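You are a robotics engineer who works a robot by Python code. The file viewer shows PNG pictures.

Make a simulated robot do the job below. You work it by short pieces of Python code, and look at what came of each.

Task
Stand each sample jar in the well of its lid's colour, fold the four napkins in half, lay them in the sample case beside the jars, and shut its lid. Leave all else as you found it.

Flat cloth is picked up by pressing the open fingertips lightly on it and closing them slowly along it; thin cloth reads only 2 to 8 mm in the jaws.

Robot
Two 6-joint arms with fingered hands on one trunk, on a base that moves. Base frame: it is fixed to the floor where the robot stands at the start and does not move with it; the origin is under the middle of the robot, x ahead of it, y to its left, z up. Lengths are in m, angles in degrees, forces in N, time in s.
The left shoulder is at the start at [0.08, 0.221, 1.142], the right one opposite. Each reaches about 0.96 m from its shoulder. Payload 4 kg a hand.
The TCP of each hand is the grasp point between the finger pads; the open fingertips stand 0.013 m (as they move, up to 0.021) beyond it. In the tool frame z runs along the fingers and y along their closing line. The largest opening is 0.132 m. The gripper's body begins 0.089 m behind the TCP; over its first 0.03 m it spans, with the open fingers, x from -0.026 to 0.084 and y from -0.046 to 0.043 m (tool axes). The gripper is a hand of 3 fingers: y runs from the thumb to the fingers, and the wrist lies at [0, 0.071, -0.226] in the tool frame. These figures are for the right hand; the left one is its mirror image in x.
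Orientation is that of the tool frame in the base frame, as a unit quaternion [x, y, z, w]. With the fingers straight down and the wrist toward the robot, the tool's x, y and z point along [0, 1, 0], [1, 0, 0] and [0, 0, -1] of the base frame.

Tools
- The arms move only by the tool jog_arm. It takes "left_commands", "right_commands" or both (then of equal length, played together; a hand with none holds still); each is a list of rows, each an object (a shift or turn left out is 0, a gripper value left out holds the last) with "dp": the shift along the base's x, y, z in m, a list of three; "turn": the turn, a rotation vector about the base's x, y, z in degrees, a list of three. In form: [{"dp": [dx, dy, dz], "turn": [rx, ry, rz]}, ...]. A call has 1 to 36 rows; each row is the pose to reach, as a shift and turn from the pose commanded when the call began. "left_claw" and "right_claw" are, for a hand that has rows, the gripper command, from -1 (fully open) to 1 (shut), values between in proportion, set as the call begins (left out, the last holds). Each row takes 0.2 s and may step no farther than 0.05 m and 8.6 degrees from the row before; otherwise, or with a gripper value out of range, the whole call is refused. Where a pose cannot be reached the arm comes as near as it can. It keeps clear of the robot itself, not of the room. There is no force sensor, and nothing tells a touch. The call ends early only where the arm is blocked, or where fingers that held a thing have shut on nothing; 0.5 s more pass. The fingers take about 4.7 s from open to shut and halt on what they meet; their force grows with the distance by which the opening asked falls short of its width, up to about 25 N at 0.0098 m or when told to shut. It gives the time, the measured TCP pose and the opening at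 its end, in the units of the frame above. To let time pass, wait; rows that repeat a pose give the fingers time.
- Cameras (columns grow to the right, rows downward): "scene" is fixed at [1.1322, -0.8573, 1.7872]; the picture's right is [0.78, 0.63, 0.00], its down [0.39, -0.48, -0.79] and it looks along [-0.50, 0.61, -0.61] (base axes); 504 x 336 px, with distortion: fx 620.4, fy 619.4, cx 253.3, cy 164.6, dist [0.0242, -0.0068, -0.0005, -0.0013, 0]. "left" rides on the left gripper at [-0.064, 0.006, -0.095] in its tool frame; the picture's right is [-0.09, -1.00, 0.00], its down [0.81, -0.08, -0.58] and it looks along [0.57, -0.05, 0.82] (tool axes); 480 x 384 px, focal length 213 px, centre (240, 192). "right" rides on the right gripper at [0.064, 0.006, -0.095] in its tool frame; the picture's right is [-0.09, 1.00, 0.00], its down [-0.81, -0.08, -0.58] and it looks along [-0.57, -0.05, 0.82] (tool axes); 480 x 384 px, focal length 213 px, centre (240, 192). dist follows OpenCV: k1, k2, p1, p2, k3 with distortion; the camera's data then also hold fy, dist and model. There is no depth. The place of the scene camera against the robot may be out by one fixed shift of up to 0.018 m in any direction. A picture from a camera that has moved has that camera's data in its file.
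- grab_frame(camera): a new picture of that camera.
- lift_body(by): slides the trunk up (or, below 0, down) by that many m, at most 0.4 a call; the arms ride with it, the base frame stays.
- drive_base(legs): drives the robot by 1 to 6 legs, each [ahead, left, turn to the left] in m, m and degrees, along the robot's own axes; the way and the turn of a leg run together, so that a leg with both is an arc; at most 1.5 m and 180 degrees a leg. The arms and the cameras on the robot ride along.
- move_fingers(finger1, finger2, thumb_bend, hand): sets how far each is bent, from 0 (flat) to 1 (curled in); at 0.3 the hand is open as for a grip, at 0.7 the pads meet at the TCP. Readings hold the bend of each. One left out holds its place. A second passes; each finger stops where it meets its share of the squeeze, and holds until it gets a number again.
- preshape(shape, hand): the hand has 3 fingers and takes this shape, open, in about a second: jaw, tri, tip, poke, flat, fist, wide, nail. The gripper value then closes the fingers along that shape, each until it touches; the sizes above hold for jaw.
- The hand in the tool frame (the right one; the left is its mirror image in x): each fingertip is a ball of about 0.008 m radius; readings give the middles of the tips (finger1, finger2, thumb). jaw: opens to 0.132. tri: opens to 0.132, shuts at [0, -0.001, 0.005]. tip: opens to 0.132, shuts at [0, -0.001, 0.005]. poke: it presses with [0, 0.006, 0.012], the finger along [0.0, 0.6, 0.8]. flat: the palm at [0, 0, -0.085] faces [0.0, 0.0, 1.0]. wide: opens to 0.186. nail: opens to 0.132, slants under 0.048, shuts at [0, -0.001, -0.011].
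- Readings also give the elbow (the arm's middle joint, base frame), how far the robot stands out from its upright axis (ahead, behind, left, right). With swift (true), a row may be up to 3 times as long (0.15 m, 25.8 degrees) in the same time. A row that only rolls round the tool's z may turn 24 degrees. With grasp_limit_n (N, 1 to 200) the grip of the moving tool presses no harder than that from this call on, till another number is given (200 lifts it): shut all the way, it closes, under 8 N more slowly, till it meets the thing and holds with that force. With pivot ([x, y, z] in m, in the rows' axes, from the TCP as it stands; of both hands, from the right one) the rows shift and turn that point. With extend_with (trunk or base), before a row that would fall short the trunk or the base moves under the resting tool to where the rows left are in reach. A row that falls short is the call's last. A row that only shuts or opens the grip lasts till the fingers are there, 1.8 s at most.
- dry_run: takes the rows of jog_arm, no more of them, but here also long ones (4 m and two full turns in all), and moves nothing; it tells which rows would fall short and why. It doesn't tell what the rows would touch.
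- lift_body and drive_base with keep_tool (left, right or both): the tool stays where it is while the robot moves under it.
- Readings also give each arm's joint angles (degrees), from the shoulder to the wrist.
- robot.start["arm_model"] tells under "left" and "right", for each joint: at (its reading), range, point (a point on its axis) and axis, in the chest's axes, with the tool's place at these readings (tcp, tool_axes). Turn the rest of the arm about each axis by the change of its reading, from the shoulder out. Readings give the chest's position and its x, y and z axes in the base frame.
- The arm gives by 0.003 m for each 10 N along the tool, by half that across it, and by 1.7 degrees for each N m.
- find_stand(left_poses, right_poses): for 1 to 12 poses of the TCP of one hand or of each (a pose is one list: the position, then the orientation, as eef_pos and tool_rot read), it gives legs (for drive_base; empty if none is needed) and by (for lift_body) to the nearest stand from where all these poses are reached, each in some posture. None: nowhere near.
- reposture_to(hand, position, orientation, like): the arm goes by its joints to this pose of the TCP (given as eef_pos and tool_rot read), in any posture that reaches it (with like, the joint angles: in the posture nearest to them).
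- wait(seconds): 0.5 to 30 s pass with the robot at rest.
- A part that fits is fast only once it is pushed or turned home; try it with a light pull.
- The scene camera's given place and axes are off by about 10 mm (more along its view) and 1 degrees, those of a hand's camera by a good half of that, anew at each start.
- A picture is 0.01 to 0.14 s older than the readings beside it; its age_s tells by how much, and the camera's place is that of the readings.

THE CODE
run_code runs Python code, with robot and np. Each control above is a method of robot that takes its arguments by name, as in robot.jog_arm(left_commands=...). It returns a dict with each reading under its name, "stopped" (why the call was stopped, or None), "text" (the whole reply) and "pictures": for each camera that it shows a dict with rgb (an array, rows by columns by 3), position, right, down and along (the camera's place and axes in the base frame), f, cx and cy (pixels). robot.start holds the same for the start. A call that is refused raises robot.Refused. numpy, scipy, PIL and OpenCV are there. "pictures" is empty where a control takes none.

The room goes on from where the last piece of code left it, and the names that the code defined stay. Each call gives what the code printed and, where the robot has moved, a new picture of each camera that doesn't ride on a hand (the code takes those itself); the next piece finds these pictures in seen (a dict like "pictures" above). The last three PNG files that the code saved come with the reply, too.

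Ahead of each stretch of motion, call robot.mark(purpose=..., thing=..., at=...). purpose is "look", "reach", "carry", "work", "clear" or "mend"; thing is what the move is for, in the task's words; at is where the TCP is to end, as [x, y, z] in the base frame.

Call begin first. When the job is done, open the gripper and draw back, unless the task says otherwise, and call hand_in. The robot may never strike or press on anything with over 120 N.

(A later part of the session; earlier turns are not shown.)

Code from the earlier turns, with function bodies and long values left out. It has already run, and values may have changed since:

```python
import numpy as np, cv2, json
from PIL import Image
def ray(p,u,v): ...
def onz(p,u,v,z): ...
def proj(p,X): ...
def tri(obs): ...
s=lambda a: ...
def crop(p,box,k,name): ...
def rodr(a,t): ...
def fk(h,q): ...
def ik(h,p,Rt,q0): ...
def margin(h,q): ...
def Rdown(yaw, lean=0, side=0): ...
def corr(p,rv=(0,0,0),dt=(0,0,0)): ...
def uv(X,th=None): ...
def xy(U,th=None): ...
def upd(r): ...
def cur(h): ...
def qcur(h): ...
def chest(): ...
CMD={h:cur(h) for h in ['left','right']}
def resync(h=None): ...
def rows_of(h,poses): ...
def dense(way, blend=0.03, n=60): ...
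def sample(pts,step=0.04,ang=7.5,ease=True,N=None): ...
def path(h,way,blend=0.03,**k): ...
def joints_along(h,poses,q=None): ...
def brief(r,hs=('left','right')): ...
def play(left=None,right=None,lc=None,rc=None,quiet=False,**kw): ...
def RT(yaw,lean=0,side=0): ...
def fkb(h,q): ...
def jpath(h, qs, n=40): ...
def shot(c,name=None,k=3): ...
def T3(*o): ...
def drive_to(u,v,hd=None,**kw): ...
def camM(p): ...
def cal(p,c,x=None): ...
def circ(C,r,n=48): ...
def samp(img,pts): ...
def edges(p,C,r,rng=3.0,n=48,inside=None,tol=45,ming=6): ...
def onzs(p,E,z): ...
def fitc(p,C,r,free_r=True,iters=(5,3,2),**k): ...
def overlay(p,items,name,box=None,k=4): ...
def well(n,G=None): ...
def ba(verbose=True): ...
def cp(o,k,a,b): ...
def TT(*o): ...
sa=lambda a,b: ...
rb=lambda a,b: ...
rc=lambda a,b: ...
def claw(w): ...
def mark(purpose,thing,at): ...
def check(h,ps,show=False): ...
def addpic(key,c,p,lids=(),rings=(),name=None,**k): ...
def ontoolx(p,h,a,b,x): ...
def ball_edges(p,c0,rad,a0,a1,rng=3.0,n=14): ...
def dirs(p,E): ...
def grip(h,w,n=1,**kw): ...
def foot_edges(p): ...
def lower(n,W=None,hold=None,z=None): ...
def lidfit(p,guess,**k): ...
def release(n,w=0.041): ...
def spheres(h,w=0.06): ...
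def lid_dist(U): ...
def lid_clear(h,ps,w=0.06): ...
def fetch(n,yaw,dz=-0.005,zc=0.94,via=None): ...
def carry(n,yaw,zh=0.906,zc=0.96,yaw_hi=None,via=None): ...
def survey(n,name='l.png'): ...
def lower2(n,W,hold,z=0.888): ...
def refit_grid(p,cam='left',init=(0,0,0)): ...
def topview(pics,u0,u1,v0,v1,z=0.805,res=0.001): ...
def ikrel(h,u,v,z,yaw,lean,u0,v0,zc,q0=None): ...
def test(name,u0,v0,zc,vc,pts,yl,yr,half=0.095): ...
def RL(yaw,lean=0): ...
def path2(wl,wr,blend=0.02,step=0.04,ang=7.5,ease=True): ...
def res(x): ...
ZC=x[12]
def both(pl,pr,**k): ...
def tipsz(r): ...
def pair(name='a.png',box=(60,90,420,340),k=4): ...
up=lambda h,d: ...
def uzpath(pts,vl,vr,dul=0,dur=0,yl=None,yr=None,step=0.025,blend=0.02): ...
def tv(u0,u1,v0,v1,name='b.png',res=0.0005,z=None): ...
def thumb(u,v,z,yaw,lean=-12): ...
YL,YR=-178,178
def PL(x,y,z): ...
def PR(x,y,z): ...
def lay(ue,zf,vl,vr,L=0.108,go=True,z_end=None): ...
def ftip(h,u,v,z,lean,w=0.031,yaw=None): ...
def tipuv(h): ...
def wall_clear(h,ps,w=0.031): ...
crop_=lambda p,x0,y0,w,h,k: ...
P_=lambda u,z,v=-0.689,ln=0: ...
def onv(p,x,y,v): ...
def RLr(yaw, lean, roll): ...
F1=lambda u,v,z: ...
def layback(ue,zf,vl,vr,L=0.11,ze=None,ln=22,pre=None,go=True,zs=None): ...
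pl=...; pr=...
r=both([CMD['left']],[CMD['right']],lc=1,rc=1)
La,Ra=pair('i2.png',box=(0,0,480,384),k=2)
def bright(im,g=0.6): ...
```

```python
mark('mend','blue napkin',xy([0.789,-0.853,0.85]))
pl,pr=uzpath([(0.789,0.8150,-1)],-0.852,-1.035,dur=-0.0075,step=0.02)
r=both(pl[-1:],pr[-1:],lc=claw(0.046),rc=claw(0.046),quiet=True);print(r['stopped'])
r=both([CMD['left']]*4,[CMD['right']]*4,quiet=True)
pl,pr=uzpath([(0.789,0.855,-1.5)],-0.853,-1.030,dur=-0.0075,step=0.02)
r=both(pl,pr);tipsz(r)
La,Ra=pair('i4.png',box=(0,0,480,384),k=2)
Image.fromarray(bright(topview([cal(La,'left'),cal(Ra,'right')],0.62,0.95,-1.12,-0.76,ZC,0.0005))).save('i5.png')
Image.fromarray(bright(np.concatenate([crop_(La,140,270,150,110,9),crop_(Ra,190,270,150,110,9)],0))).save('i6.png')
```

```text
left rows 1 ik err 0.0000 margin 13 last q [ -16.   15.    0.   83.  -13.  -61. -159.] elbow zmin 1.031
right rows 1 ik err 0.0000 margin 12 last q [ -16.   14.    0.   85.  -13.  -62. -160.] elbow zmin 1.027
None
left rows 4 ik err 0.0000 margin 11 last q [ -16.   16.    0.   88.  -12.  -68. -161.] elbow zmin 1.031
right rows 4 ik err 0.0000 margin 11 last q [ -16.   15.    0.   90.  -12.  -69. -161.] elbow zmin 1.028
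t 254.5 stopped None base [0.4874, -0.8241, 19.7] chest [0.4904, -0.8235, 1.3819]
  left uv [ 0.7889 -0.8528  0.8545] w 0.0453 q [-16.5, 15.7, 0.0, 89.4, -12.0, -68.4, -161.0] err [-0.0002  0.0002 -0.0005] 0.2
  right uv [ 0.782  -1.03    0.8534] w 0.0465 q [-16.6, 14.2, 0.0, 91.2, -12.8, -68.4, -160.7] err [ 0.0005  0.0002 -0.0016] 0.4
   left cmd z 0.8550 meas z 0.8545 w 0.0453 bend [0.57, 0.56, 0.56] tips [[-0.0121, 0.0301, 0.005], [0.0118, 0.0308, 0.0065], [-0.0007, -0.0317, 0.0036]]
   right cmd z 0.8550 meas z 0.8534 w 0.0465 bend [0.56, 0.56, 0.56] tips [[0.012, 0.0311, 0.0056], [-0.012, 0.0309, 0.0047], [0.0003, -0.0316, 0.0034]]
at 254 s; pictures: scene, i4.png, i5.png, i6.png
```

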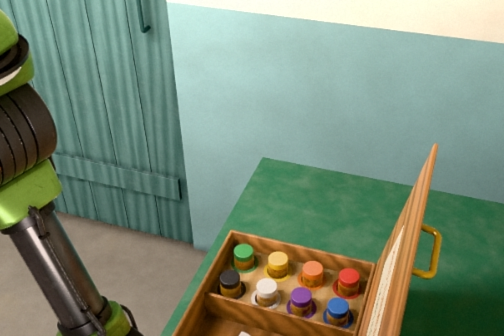

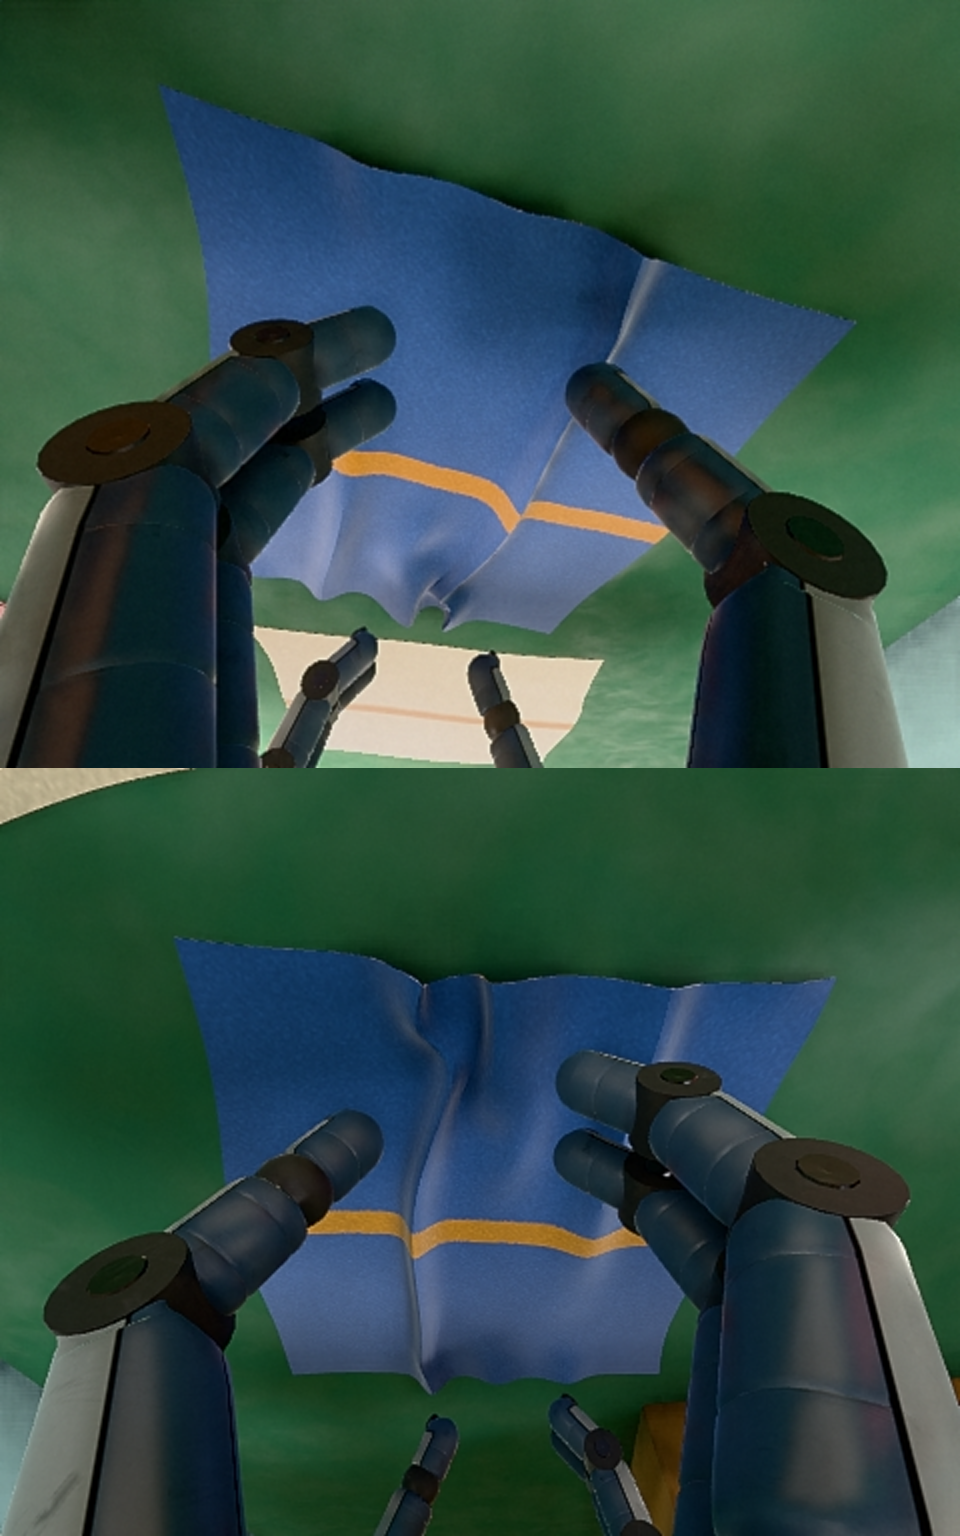

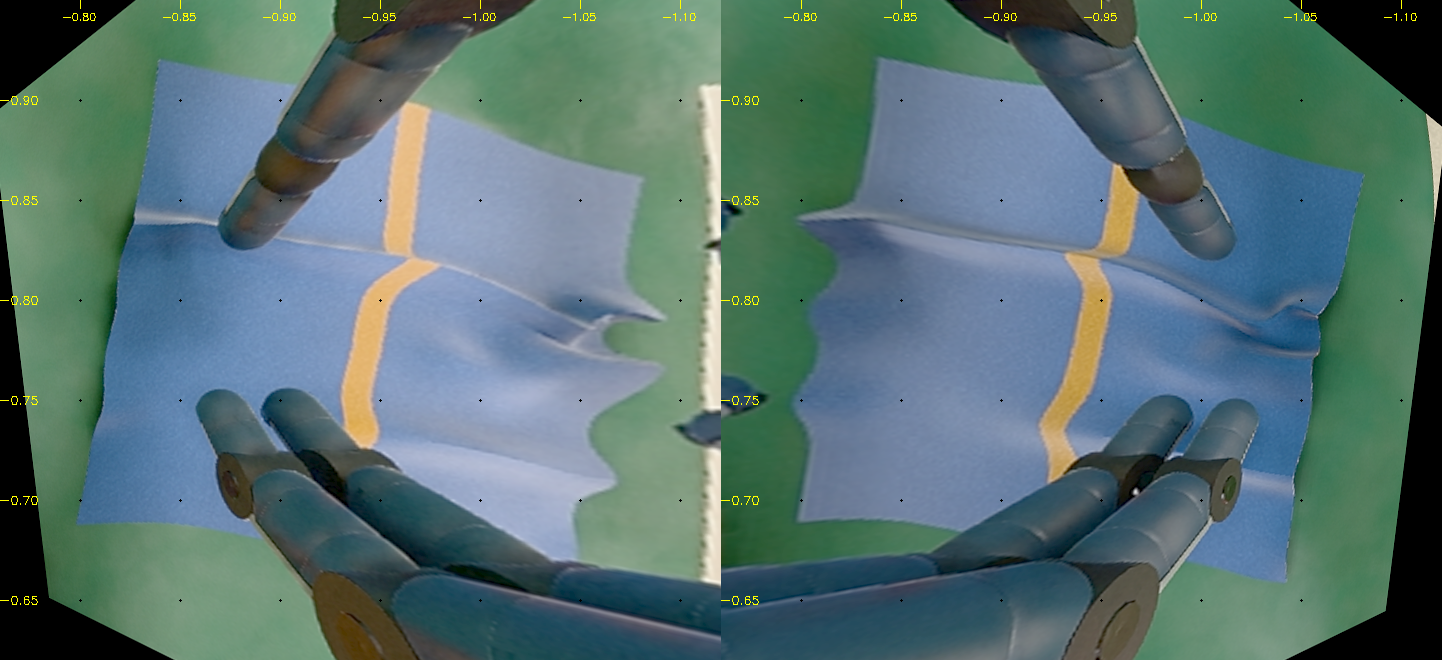

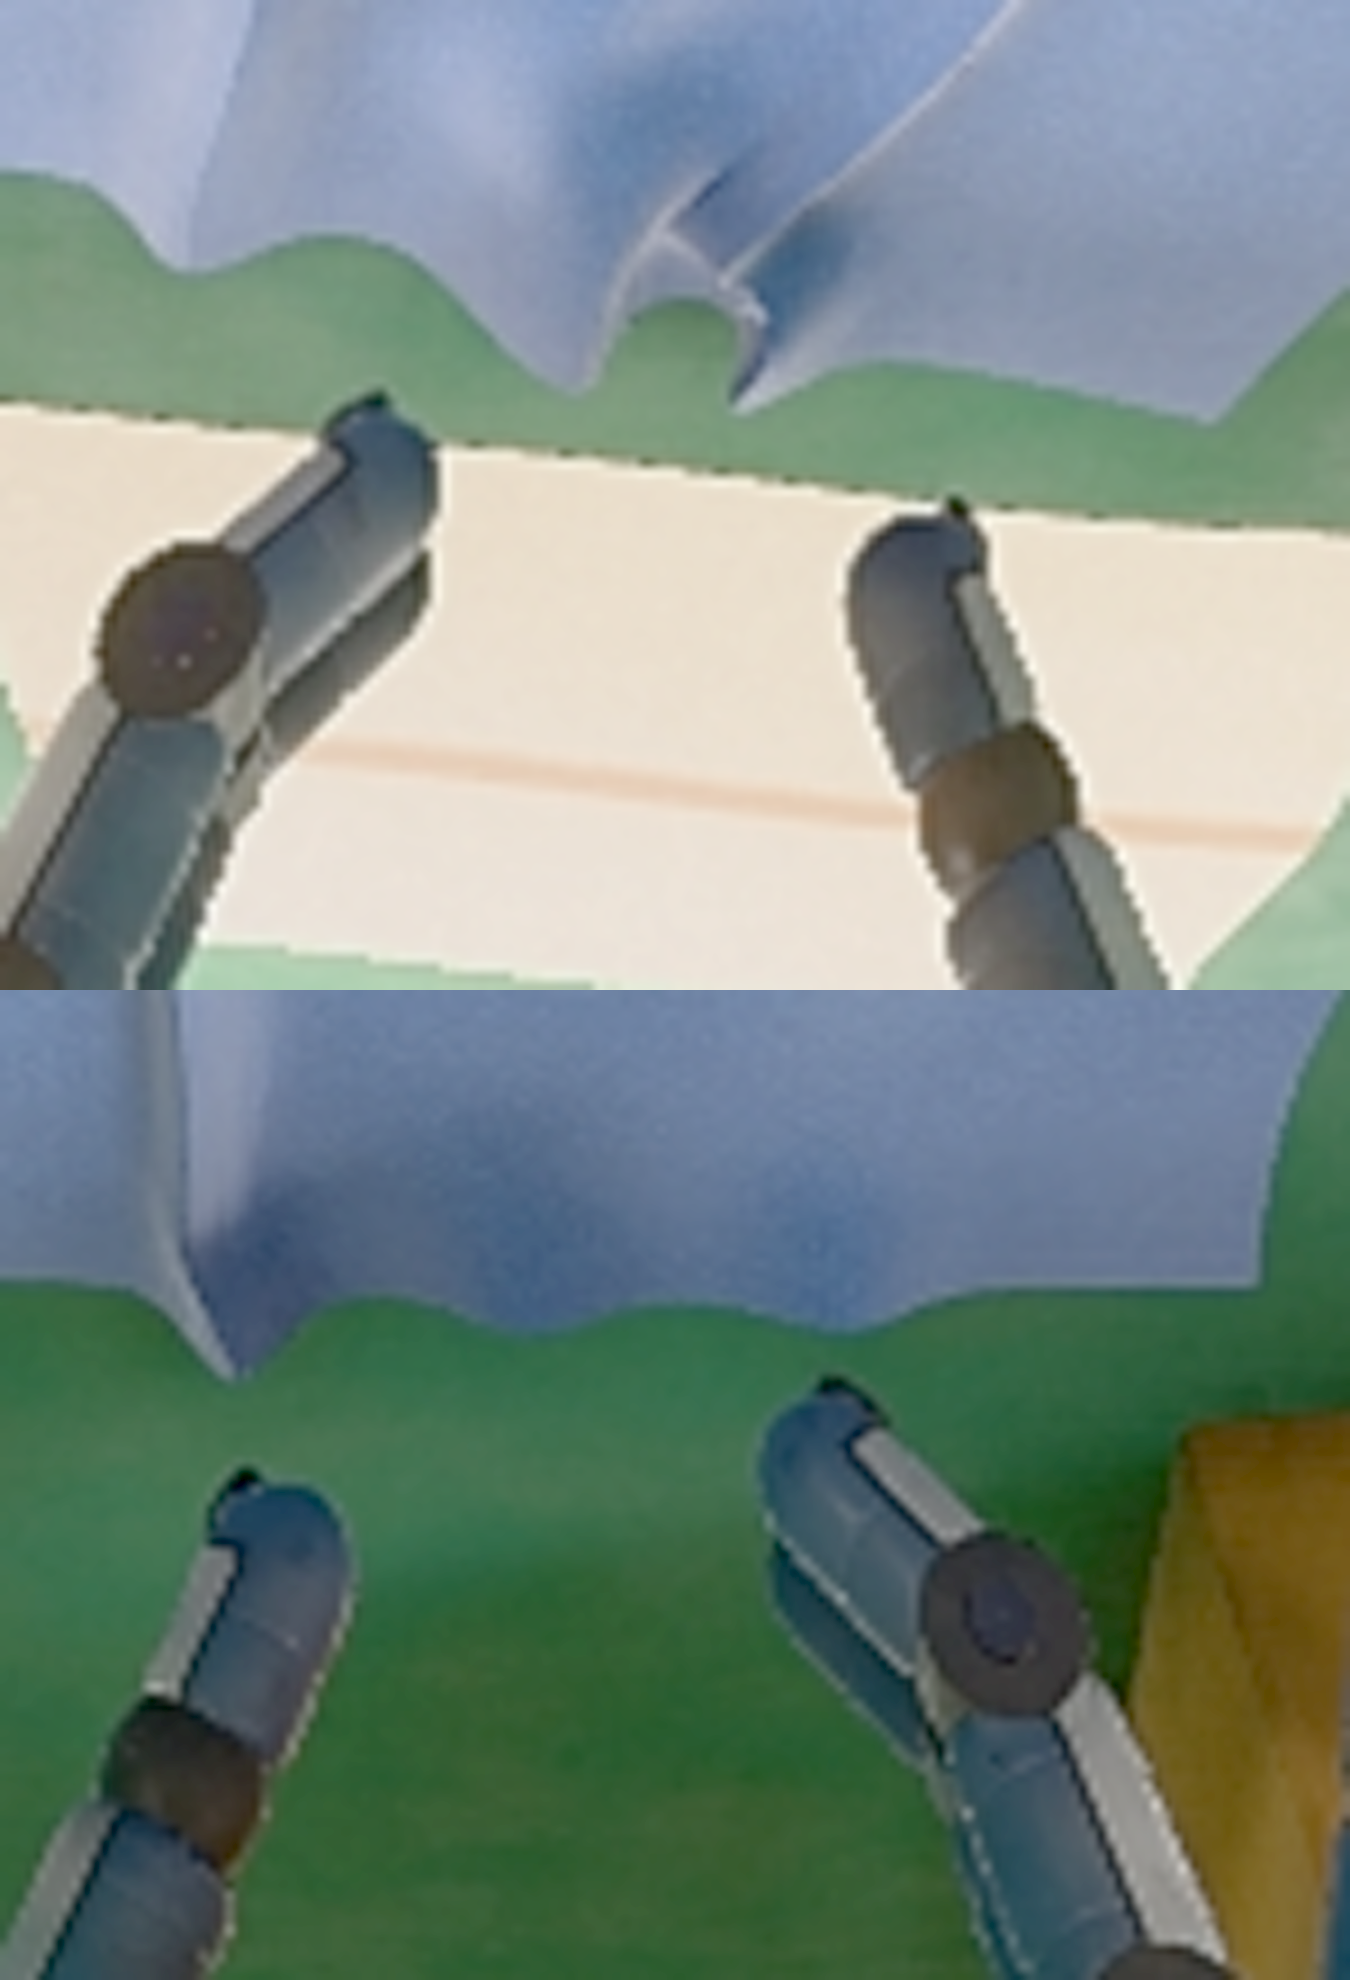

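```python
mark('reach','blue napkin',xy([0.806,-0.856,0.8122]))
wl=[(xy([0.806,-0.856,0.845]),RL(YL,-1.4)),(xy([0.806,-0.856,0.8122]),RL(YL,-1.4))]
wr=[(xy([0.7615,-1.034,0.845]),RL(172,-1.4)),(xy([0.7615,-1.034,0.8122]),RL(172,-1.4))]
pl,pr=path2(wl,wr,blend=0.008,step=0.012,ang=4)
check('left',pl);check('right',pr);print(lid_clear('left',pl,0.046))
r=both(pl,pr,rc=claw(0.030));tipsz(r);print(tipuv('left'),tipuv('right'))
La,Ra=pair('i7.png',box=(60,60,420,340),k=3)
Image.fromarray(bright(np.array(Image.open('i7.png')))).save('i7.png')
```

```text
left rows 7 ik err 0.0000 margin 11 last q [ -16.   18.    0.   78.  -13.  -60. -159.] elbow zmin 1.034
right rows 7 ik err 0.0000 margin 13 last q [ -18.   11.    0.   88.  -18.  -65. -152.] elbow zmin 1.022
0.04459582195030275
t 256.4 stopped None base [0.4874, -0.8241, 19.7] chest [0.488, -0.8243, 1.3821]
  left uv [ 0.8067 -0.8562  0.815 ] w 0.0453 q [-16.3, 17.9, 0.0, 79.4, -12.7, -60.2, -159.3] err [0.0007 0.0001 0.0028] 0.5
  right uv [ 0.7628 -1.034   0.8149] w 0.0304 q [-17.4, 11.1, 0.0, 88.7, -17.5, -64.6, -152.1] err [0.0012 0.0004 0.0027] 0.4
   left cmd z 0.8122 meas z 0.8150 w 0.0453 bend [0.57, 0.56, 0.56] tips [[-0.0121, 0.0301, 0.005], [0.0118, 0.0308, 0.0065], [0.0002, -0.0309, 0.0036]]
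   right cmd z 0.8122 meas z 0.8149 w 0.0304 bend [0.61, 0.61, 0.61] tips [[0.012, 0.0239, 0.0051], [-0.0124, 0.0227, 0.0044], [-0.0004, -0.0246, 0.004]]
[[ 0.7761 -0.845   0.8105]
 [ 0.7761 -0.8689  0.8091]
 [ 0.8375 -0.8555  0.8109]] [[ 0.7374 -1.0426  0.8102]
 [ 0.7419 -1.0186  0.8109]
 [ 0.7871 -1.037   0.8105]]
at 256 s; pictures: scene, i7.png
```

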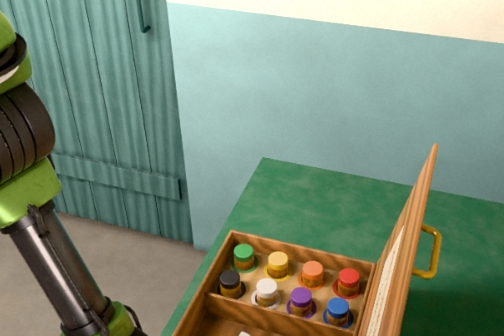

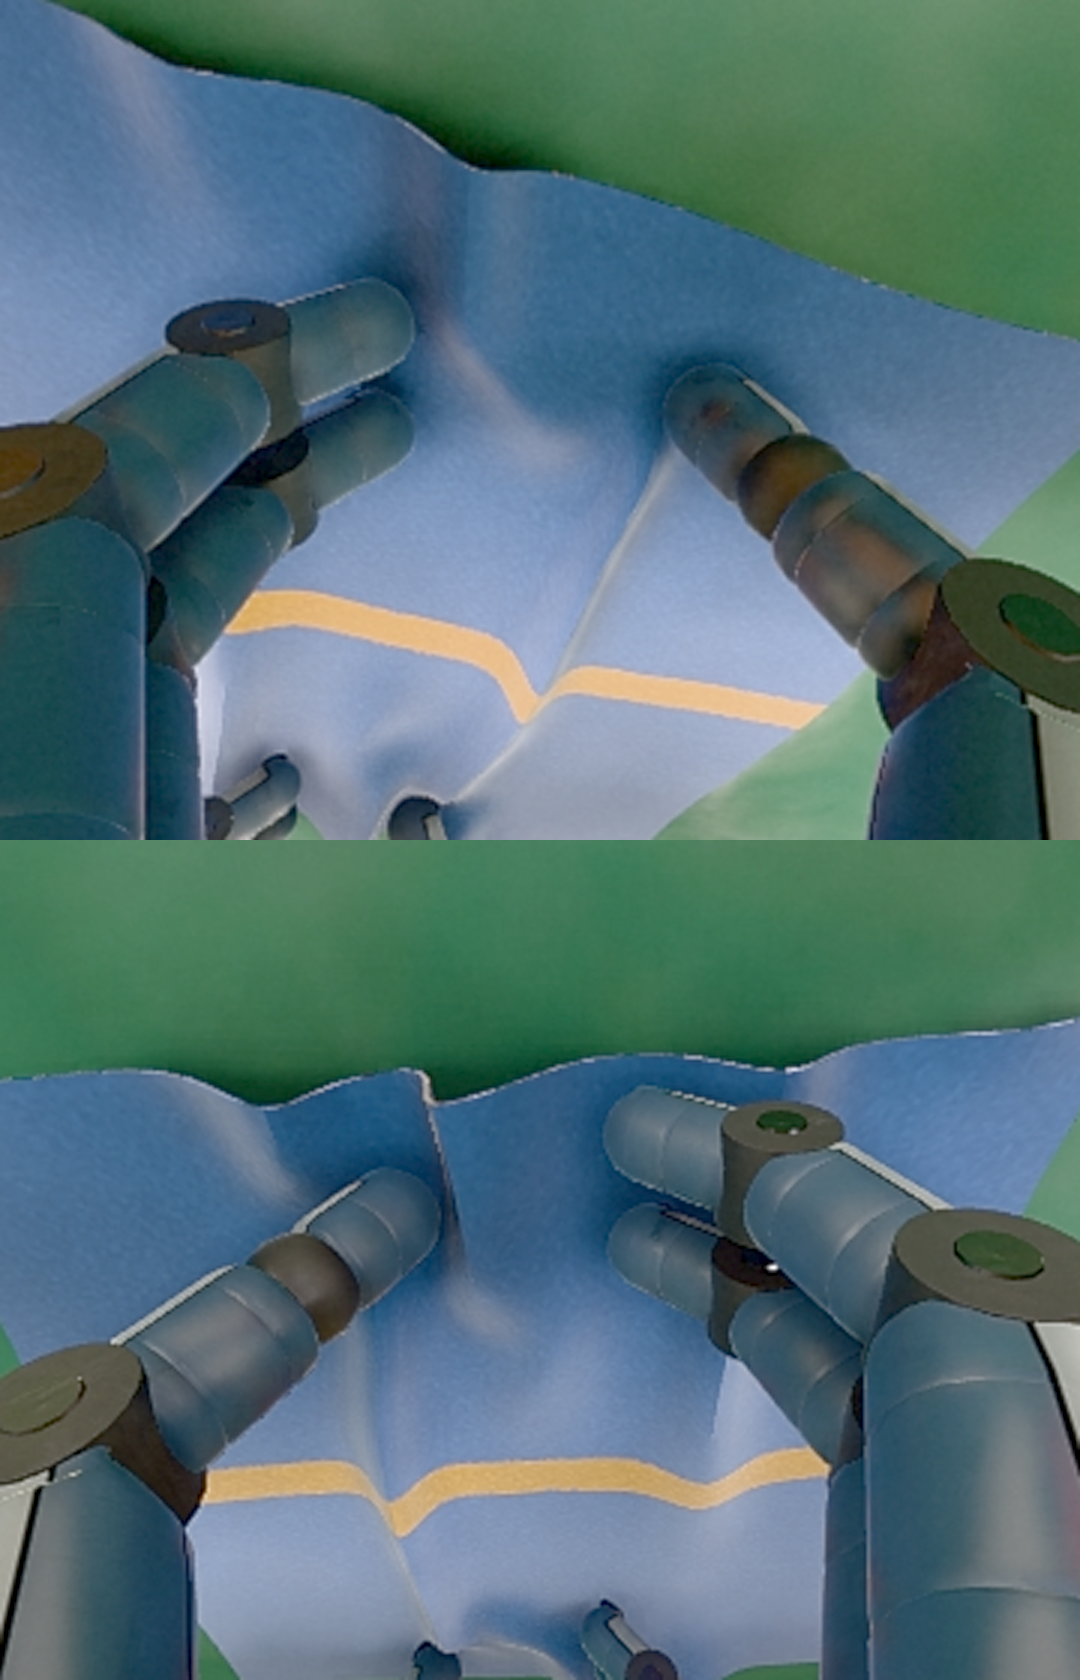

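```python
mark('work','blue napkin',xy([0.806,-0.856,0.8122]))
r=both([CMD['left']],[CMD['right']],lc=1,rc=1,quiet=True);print(r['stopped']);tipsz(r)
La,Ra=pair('i8.png',box=(0,40,480,384),k=2)
Image.fromarray(bright(np.array(Image.open('i8.png')))).save('i8.png')
Image.fromarray(bright(topview([cal(La,'left'),cal(Ra,'right')],0.62,0.95,-1.12,-0.76,ZC,0.0005))).save('i9.png')
```

```text
None
   left cmd z 0.8122 meas z 0.8132 w 0.009 bend [0.74, 0.74, 0.62] tips [[-0.0121, -0.0025, 0.0012], [0.0116, -0.0022, 0.0029], [0.0001, -0.0178, 0.0025]]
   right cmd z 0.8122 meas z 0.8144 w 0.0006 bend [0.71, 0.71, 0.7] tips [[0.0123, 0.0087, 0.0008], [-0.0121, 0.005, 0.0047], [0.0002, -0.005, 0.0028]]
at 260 s; pictures: scene, i8.png, i9.png
```

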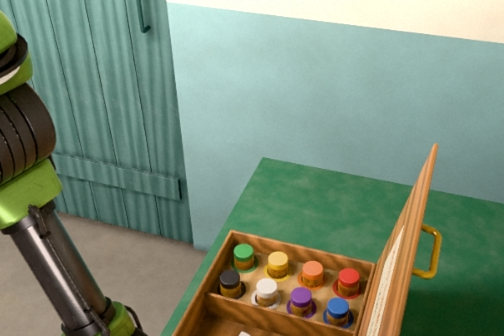

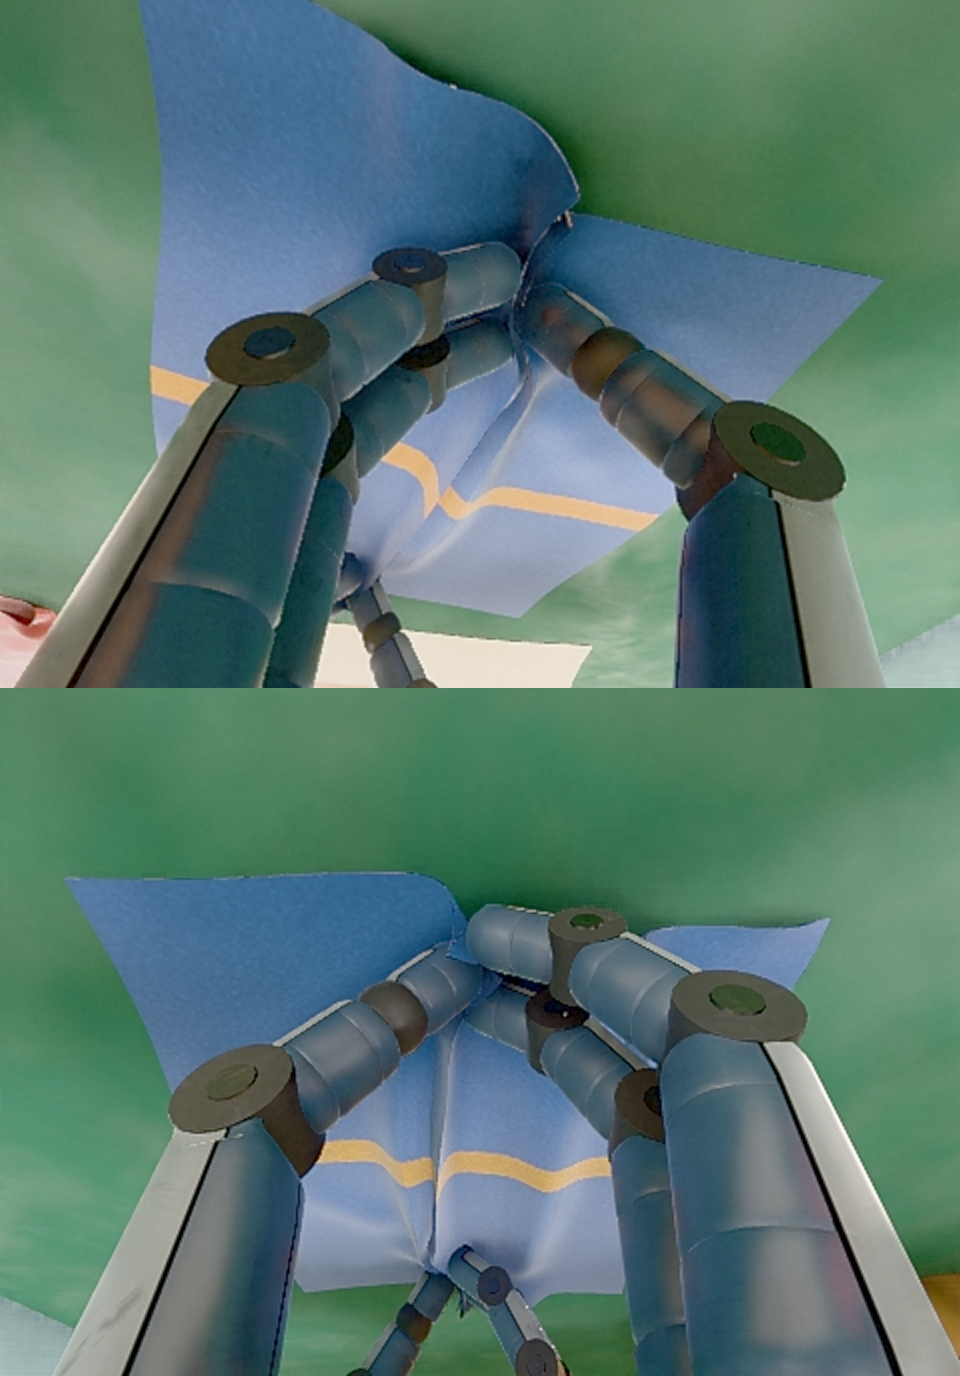

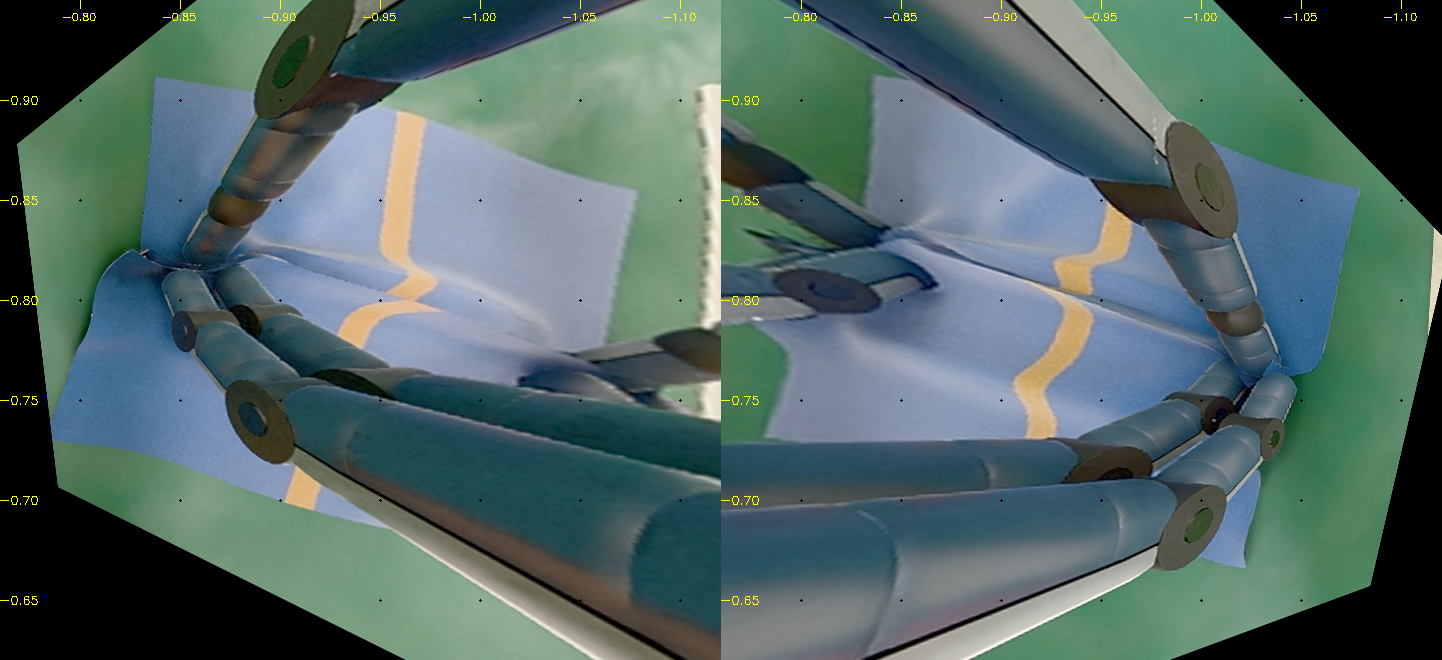

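```python
mark('work','blue napkin',xy([0.675,-0.857,1.03]))
wl=[(xy([0.806,-0.856,0.84]),RL(YL,-1)),(xy([0.775,-0.858,0.95]),RL(YL,0)),(xy([0.675,-0.857,1.03]),RL(YL,0))]
wr=[(xy([0.7625,-1.034,0.84]),RL(172,-1)),(xy([0.765,-1.041,0.95]),RL(176,0)),(xy([0.678,-1.042,1.03]),RL(YR,0))]
pl,pr=path2(wl,wr,blend=0.04,step=0.028,ang=4)
check('left',pl);check('right',pr);print(lid_clear('left',pl,0.01))
r=both(pl,pr);tipsz(r)
La,Ra=pair('j1.png',box=(0,0,480,384),k=2)
Image.fromarray(bright(np.array(Image.open('j1.png')))).save('j1.png')
Image.fromarray(bright(np.concatenate([crop_(La,170,60,130,170,6),crop_(Ra,170,60,130,170,6)],1))).save('j2.png')
```

```text
left rows 12 ik err 0.0000 margin 8 last q [ -22.   12.    0.  127.  -16. -101. -164.] elbow zmin 1.024
right rows 12 ik err 0.0000 margin 6 last q [ -19.   12.    0.  127.  -14. -101. -166.] elbow zmin 1.022
0.016972814986636532
t 262.6 stopped None base [0.4874, -0.8241, 19.7] chest [0.4897, -0.8238, 1.3819]
  left uv [ 0.6752 -0.8572  1.0291] w 0.0084 q [-22.5, 11.8, 0.0, 127.2, -15.6, -101.3, -163.9] err [ 0.0002 -0.0001 -0.0009] 0.2
  right uv [ 0.6787 -1.0419  1.028 ] w 0.0 q [-19.5, 10.8, 0.0, 128.2, -13.8, -100.1, -165.7] err [ 0.0007  0.0003 -0.002 ] 0.6
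   left cmd z 1.0300 meas z 1.0291 w 0.0084 bend [0.74, 0.74, 0.62] tips [[-0.0121, -0.0025, 0.0012], [0.0116, -0.0022, 0.0029], [0.0001, -0.0178, 0.0025]]
   right cmd z 1.0300 meas z 1.0280 w 0.0 bend [0.71, 0.71, 0.7] tips [[0.0123, 0.0087, 0.0008], [-0.0121, 0.005, 0.0047], [0.0007, -0.0044, 0.0033]]
at 263 s; pictures: scene, j1.png, j2.png
```

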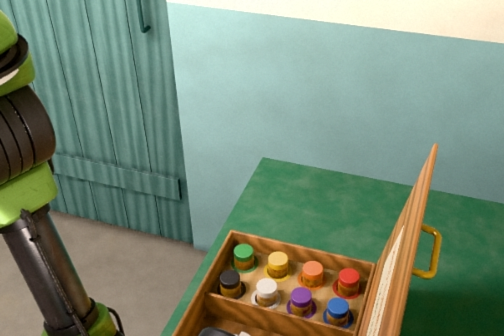

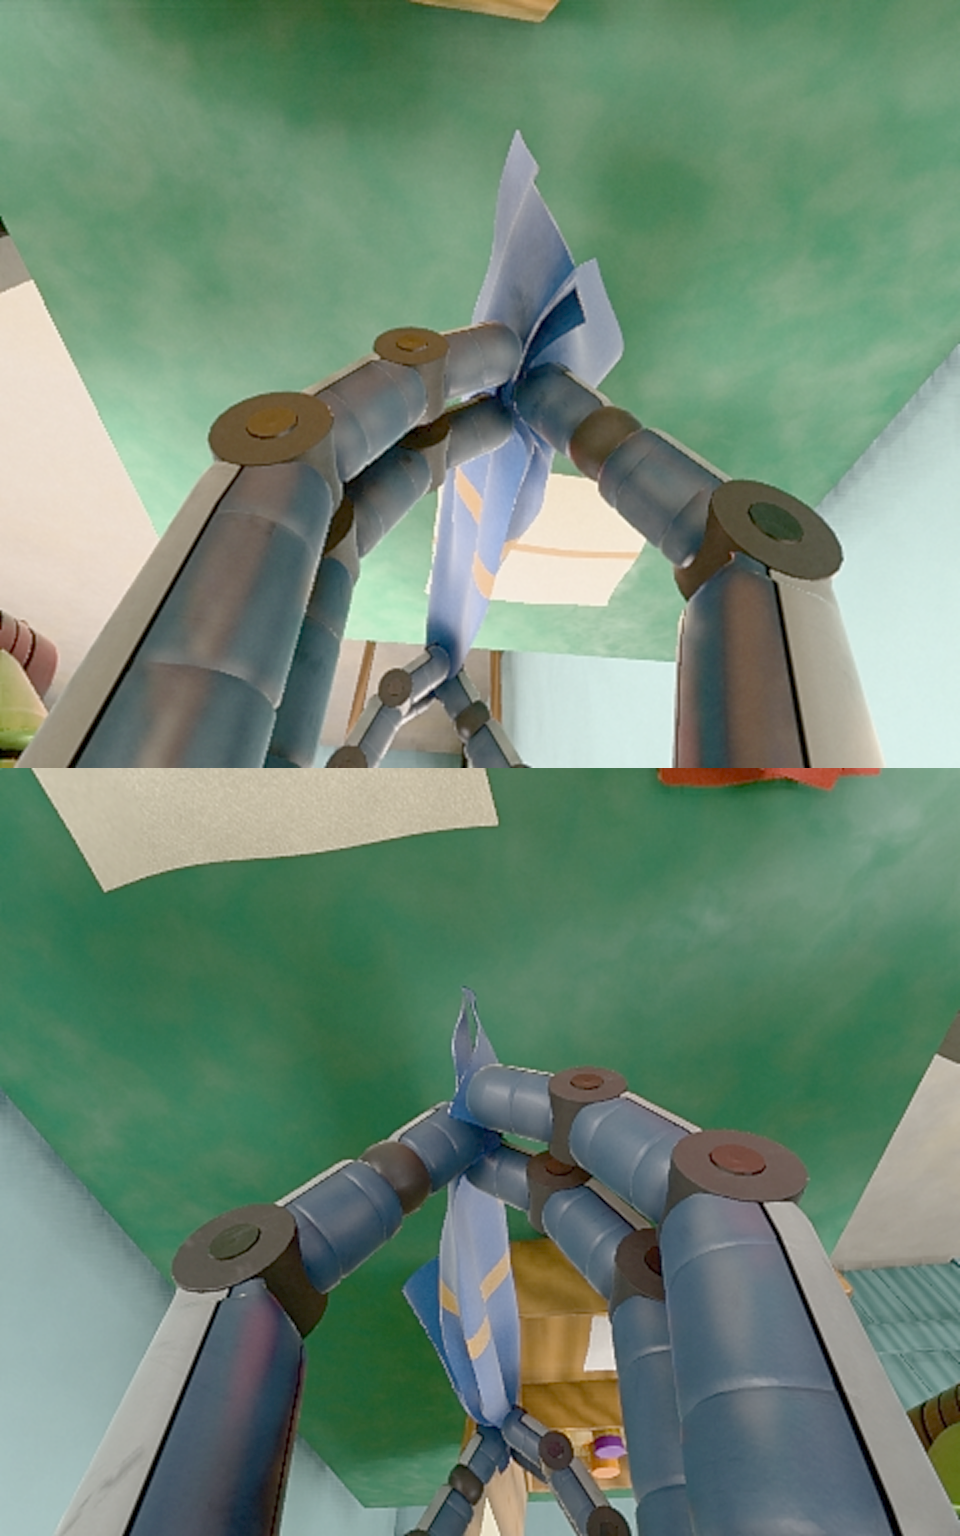

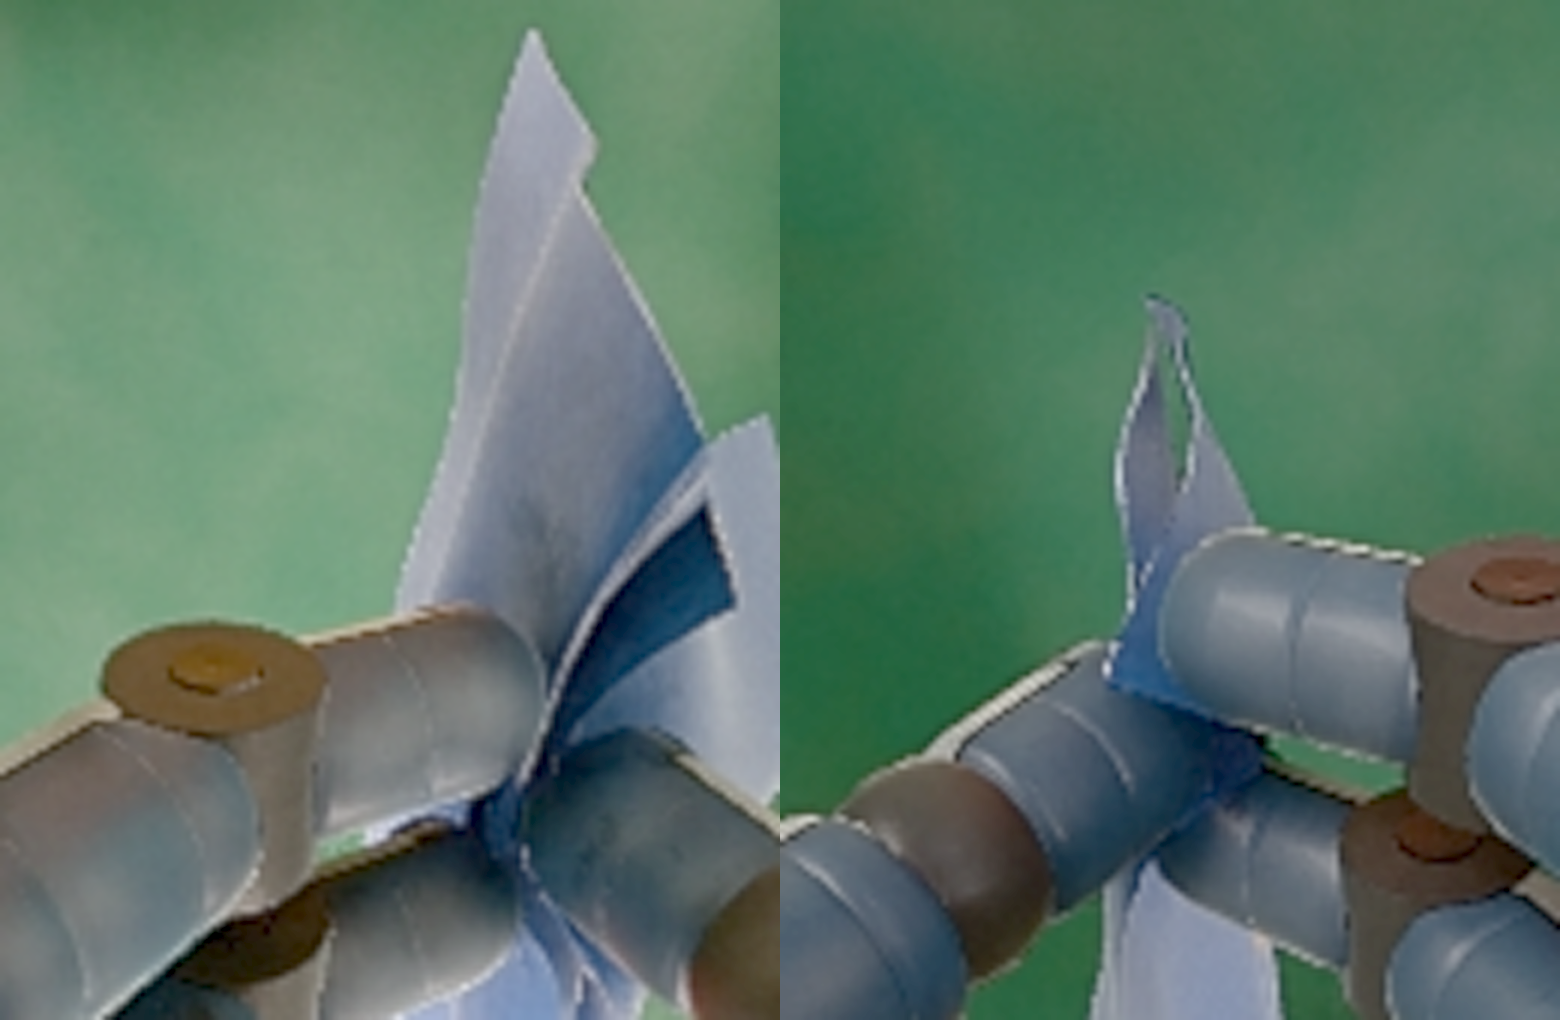

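```python
mark('carry','blue napkin',xy([0.54,-0.523,1.03]))
r=drive_to(0.05,-0.604)
La,Ra=pair('j3.png',box=(0,0,480,384),k=2)
Image.fromarray(bright(np.array(Image.open('j3.png')),0.8)).save('j3.png')
Image.fromarray(bright(topview([cal(La,'left'),cal(Ra,'right')],0.37,0.72,-0.78,-0.42,0.8135,0.0005),0.8)).save('j4.png')
```

```text
leg [-0.13423008652323873, 0.33557760801749364, -0.042054629741869576]
t 265.8 stopped None base [0.2478, -0.5492, 19.2] chest [0.2503, -0.5497, 1.3819]
  left uv [ 0.541  -0.5194  1.0296] w 0.0084 q [-22.5, 11.9, 0.0, 127.2, -15.6, -101.4, -164.0] err [0. 0. 0.] 0.0
  right uv [ 0.5445 -0.7039  1.0283] w 0.0 q [-19.5, 10.8, 0.0, 128.2, -13.8, -100.2, -165.7] err [0. 0. 0.] 0.0
base uv [ 0.0503 -0.6004  0.    ] [[0.9424, 0.3344, -0.0018], [-0.3344, 0.9424, -0.0009], [0.0014, 0.0015, 1.0]]
at 266 s; pictures: scene, j3.png, j4.png
```

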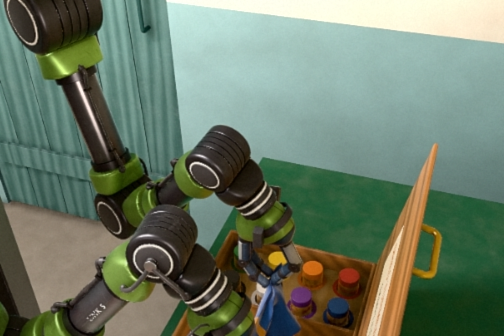

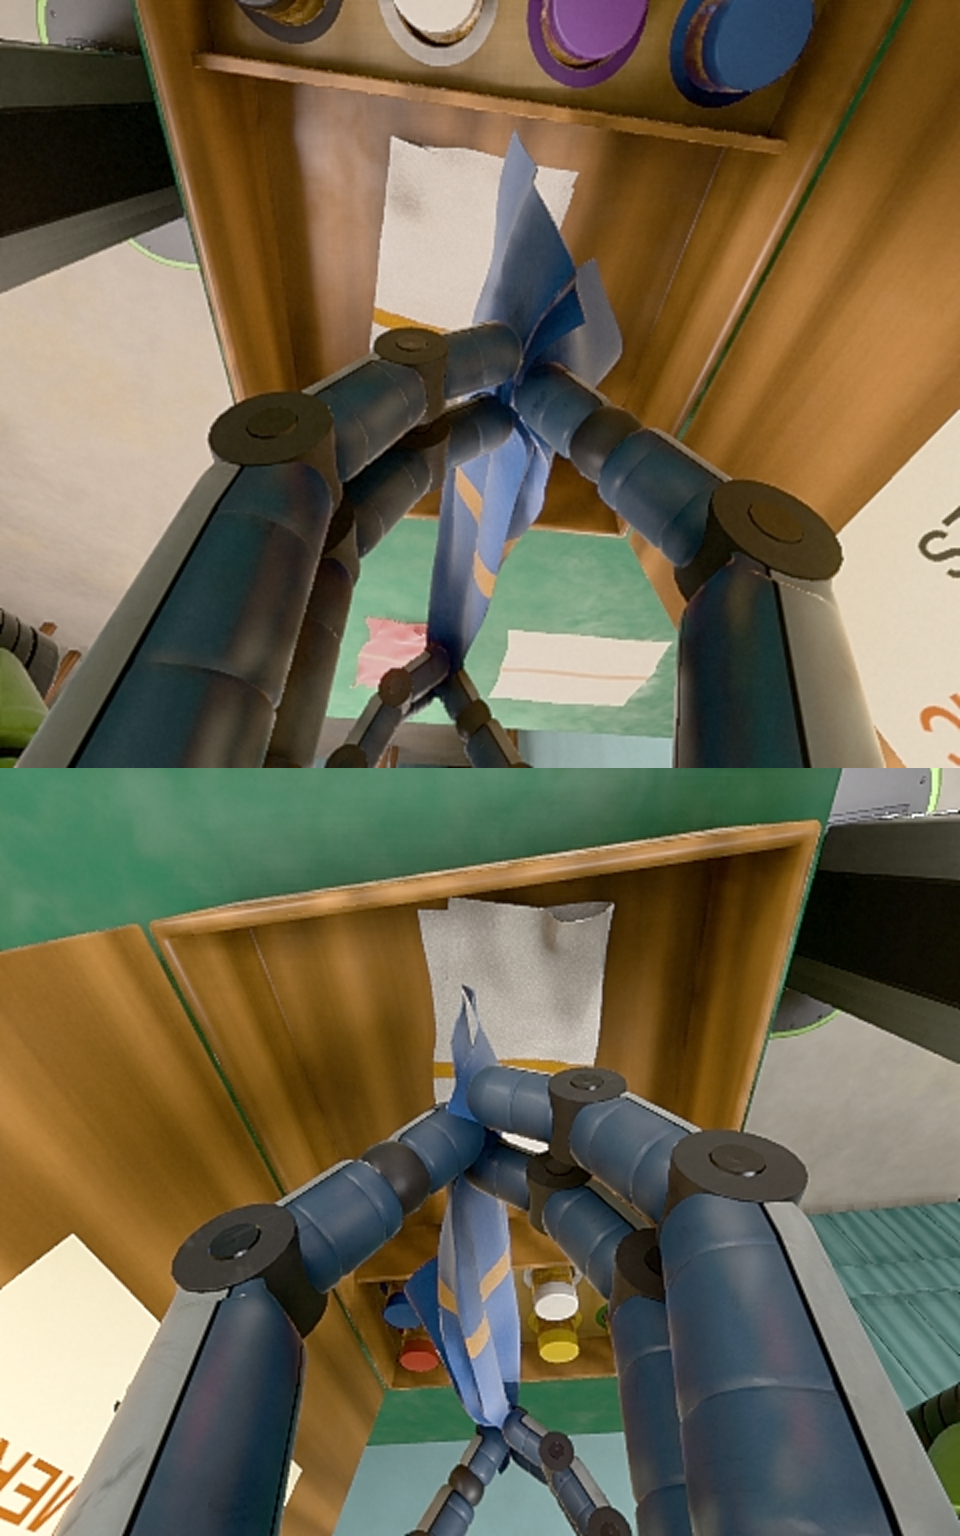

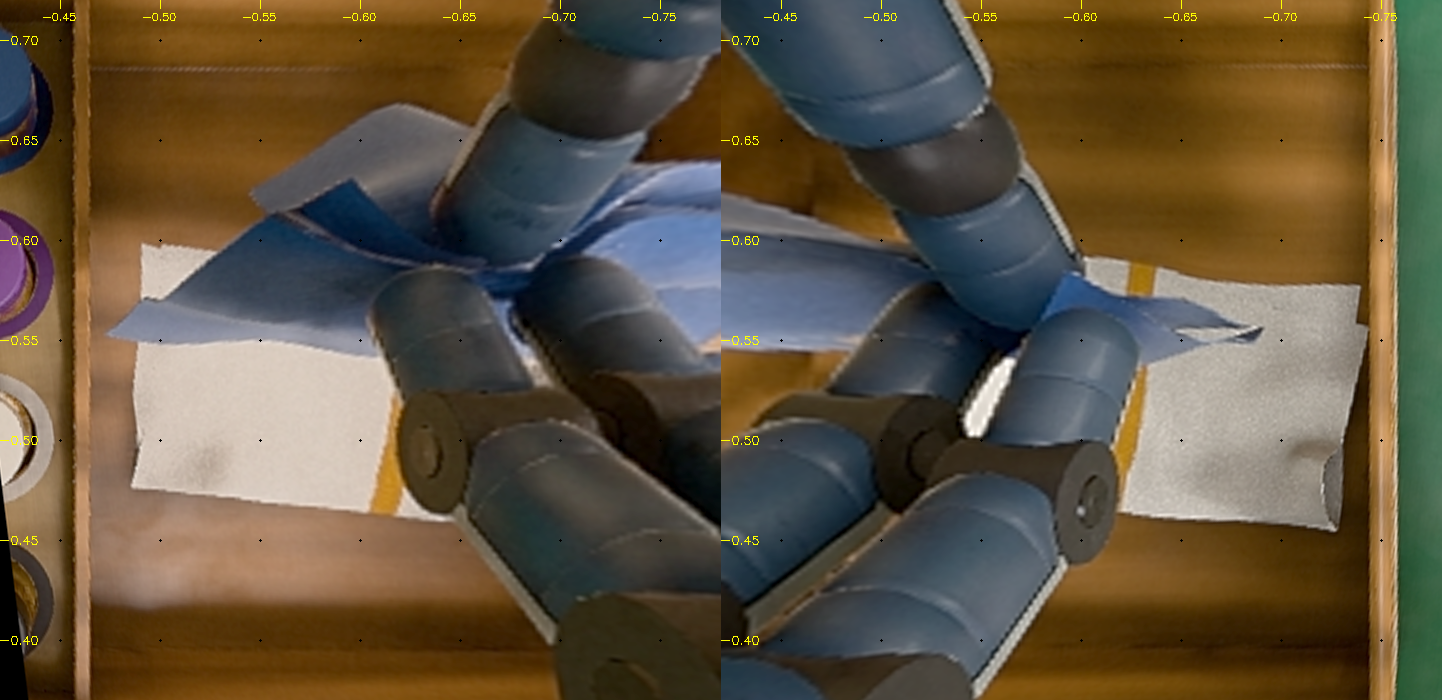

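```python
def layback(ue,vl,vr,L=0.105,zf=0.8125,ze=0.837,ln=22,go=True,dul=0,dur=0):
    ua=ue+0.117;zt=zf+L+0.005
    pts=[(ua-0.012,zt+0.045,4),(ua,zt+0.012,7),(ua-0.032,zt-0.010,11),(ue+0.012,ze+0.005,ln),(ue,ze,ln)]
    pl,pr=uzpath(pts,vl,vr,step=0.018,blend=0.014,dul=dul,dur=dur)
    print('lid',round(lid_clear('left',pl,0.0),4),round(lid_clear('right',pr,0.0),4),wall_clear('left',pl,0.03),wall_clear('right',pr,0.03))
    if go: return both(pl,pr)
mark('carry','blue napkin',xy([0.507,-0.523,0.837]))
r=layback(0.515,-0.523,-0.707,dul=-0.008);print(tipuv('left'),tipuv('right'))
La,Ra=pair('j5.png',box=(0,0,480,384),k=2)
Image.fromarray(bright(np.array(Image.open('j5.png')),0.7)).save('j5.png')
Image.fromarray(bright(topview([cal(La,'left'),cal(Ra,'right')],0.43,0.70,-0.76,-0.45,0.815,0.0004),0.7)).save('j6.png')
```

```text
left rows 18 ik err 0.0000 margin 8 last q [ -32.  -17.    0.  115.  -41.  -48. -132.] elbow zmin 1.005
right rows 18 ik err 0.0000 margin 6 last q [ -27.  -18.    0.  115.  -36.  -45. -137.] elbow zmin 1.005
lid 0.0515 0.0435 {'back': np.float64(0.0505), 'front': np.float64(0.0337), 'right': np.float64(0.1929), 'div': np.float64(0.0276), 'jars': np.float64(0.0157)} {'back': np.float64(0.045), 'front': np.float64(0.0417), 'right': np.float64(0.0108), 'div': np.float64(0.2145), 'jars': np.float64(0.2275)}
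t 270.6 stopped None base [0.2478, -0.5492, 19.2] chest [0.2496, -0.5513, 1.3819]
  left uv [ 0.5073 -0.5241  0.8372] w 0.0084 q [-32.5, -17.3, 0.0, 115.0, -41.1, -48.5, -131.4] err [ 0.0006 -0.0009  0.0002] 0.1
  right uv [ 0.5147 -0.708   0.8368] w 0.0 q [-26.7, -18.3, 0.0, 115.7, -36.1, -44.7, -137.6] err [ 0.     -0.0011 -0.0002] 0.2
[[ 0.5096 -0.5119  0.8368]
 [ 0.5108 -0.5356  0.8355]
 [ 0.5247 -0.5235  0.8415]] [[ 0.5065 -0.72    0.8326]
 [ 0.5122 -0.6957  0.8308]
 [ 0.52   -0.7089  0.8354]]
at 271 s; pictures: scene, j5.png, j6.png
```

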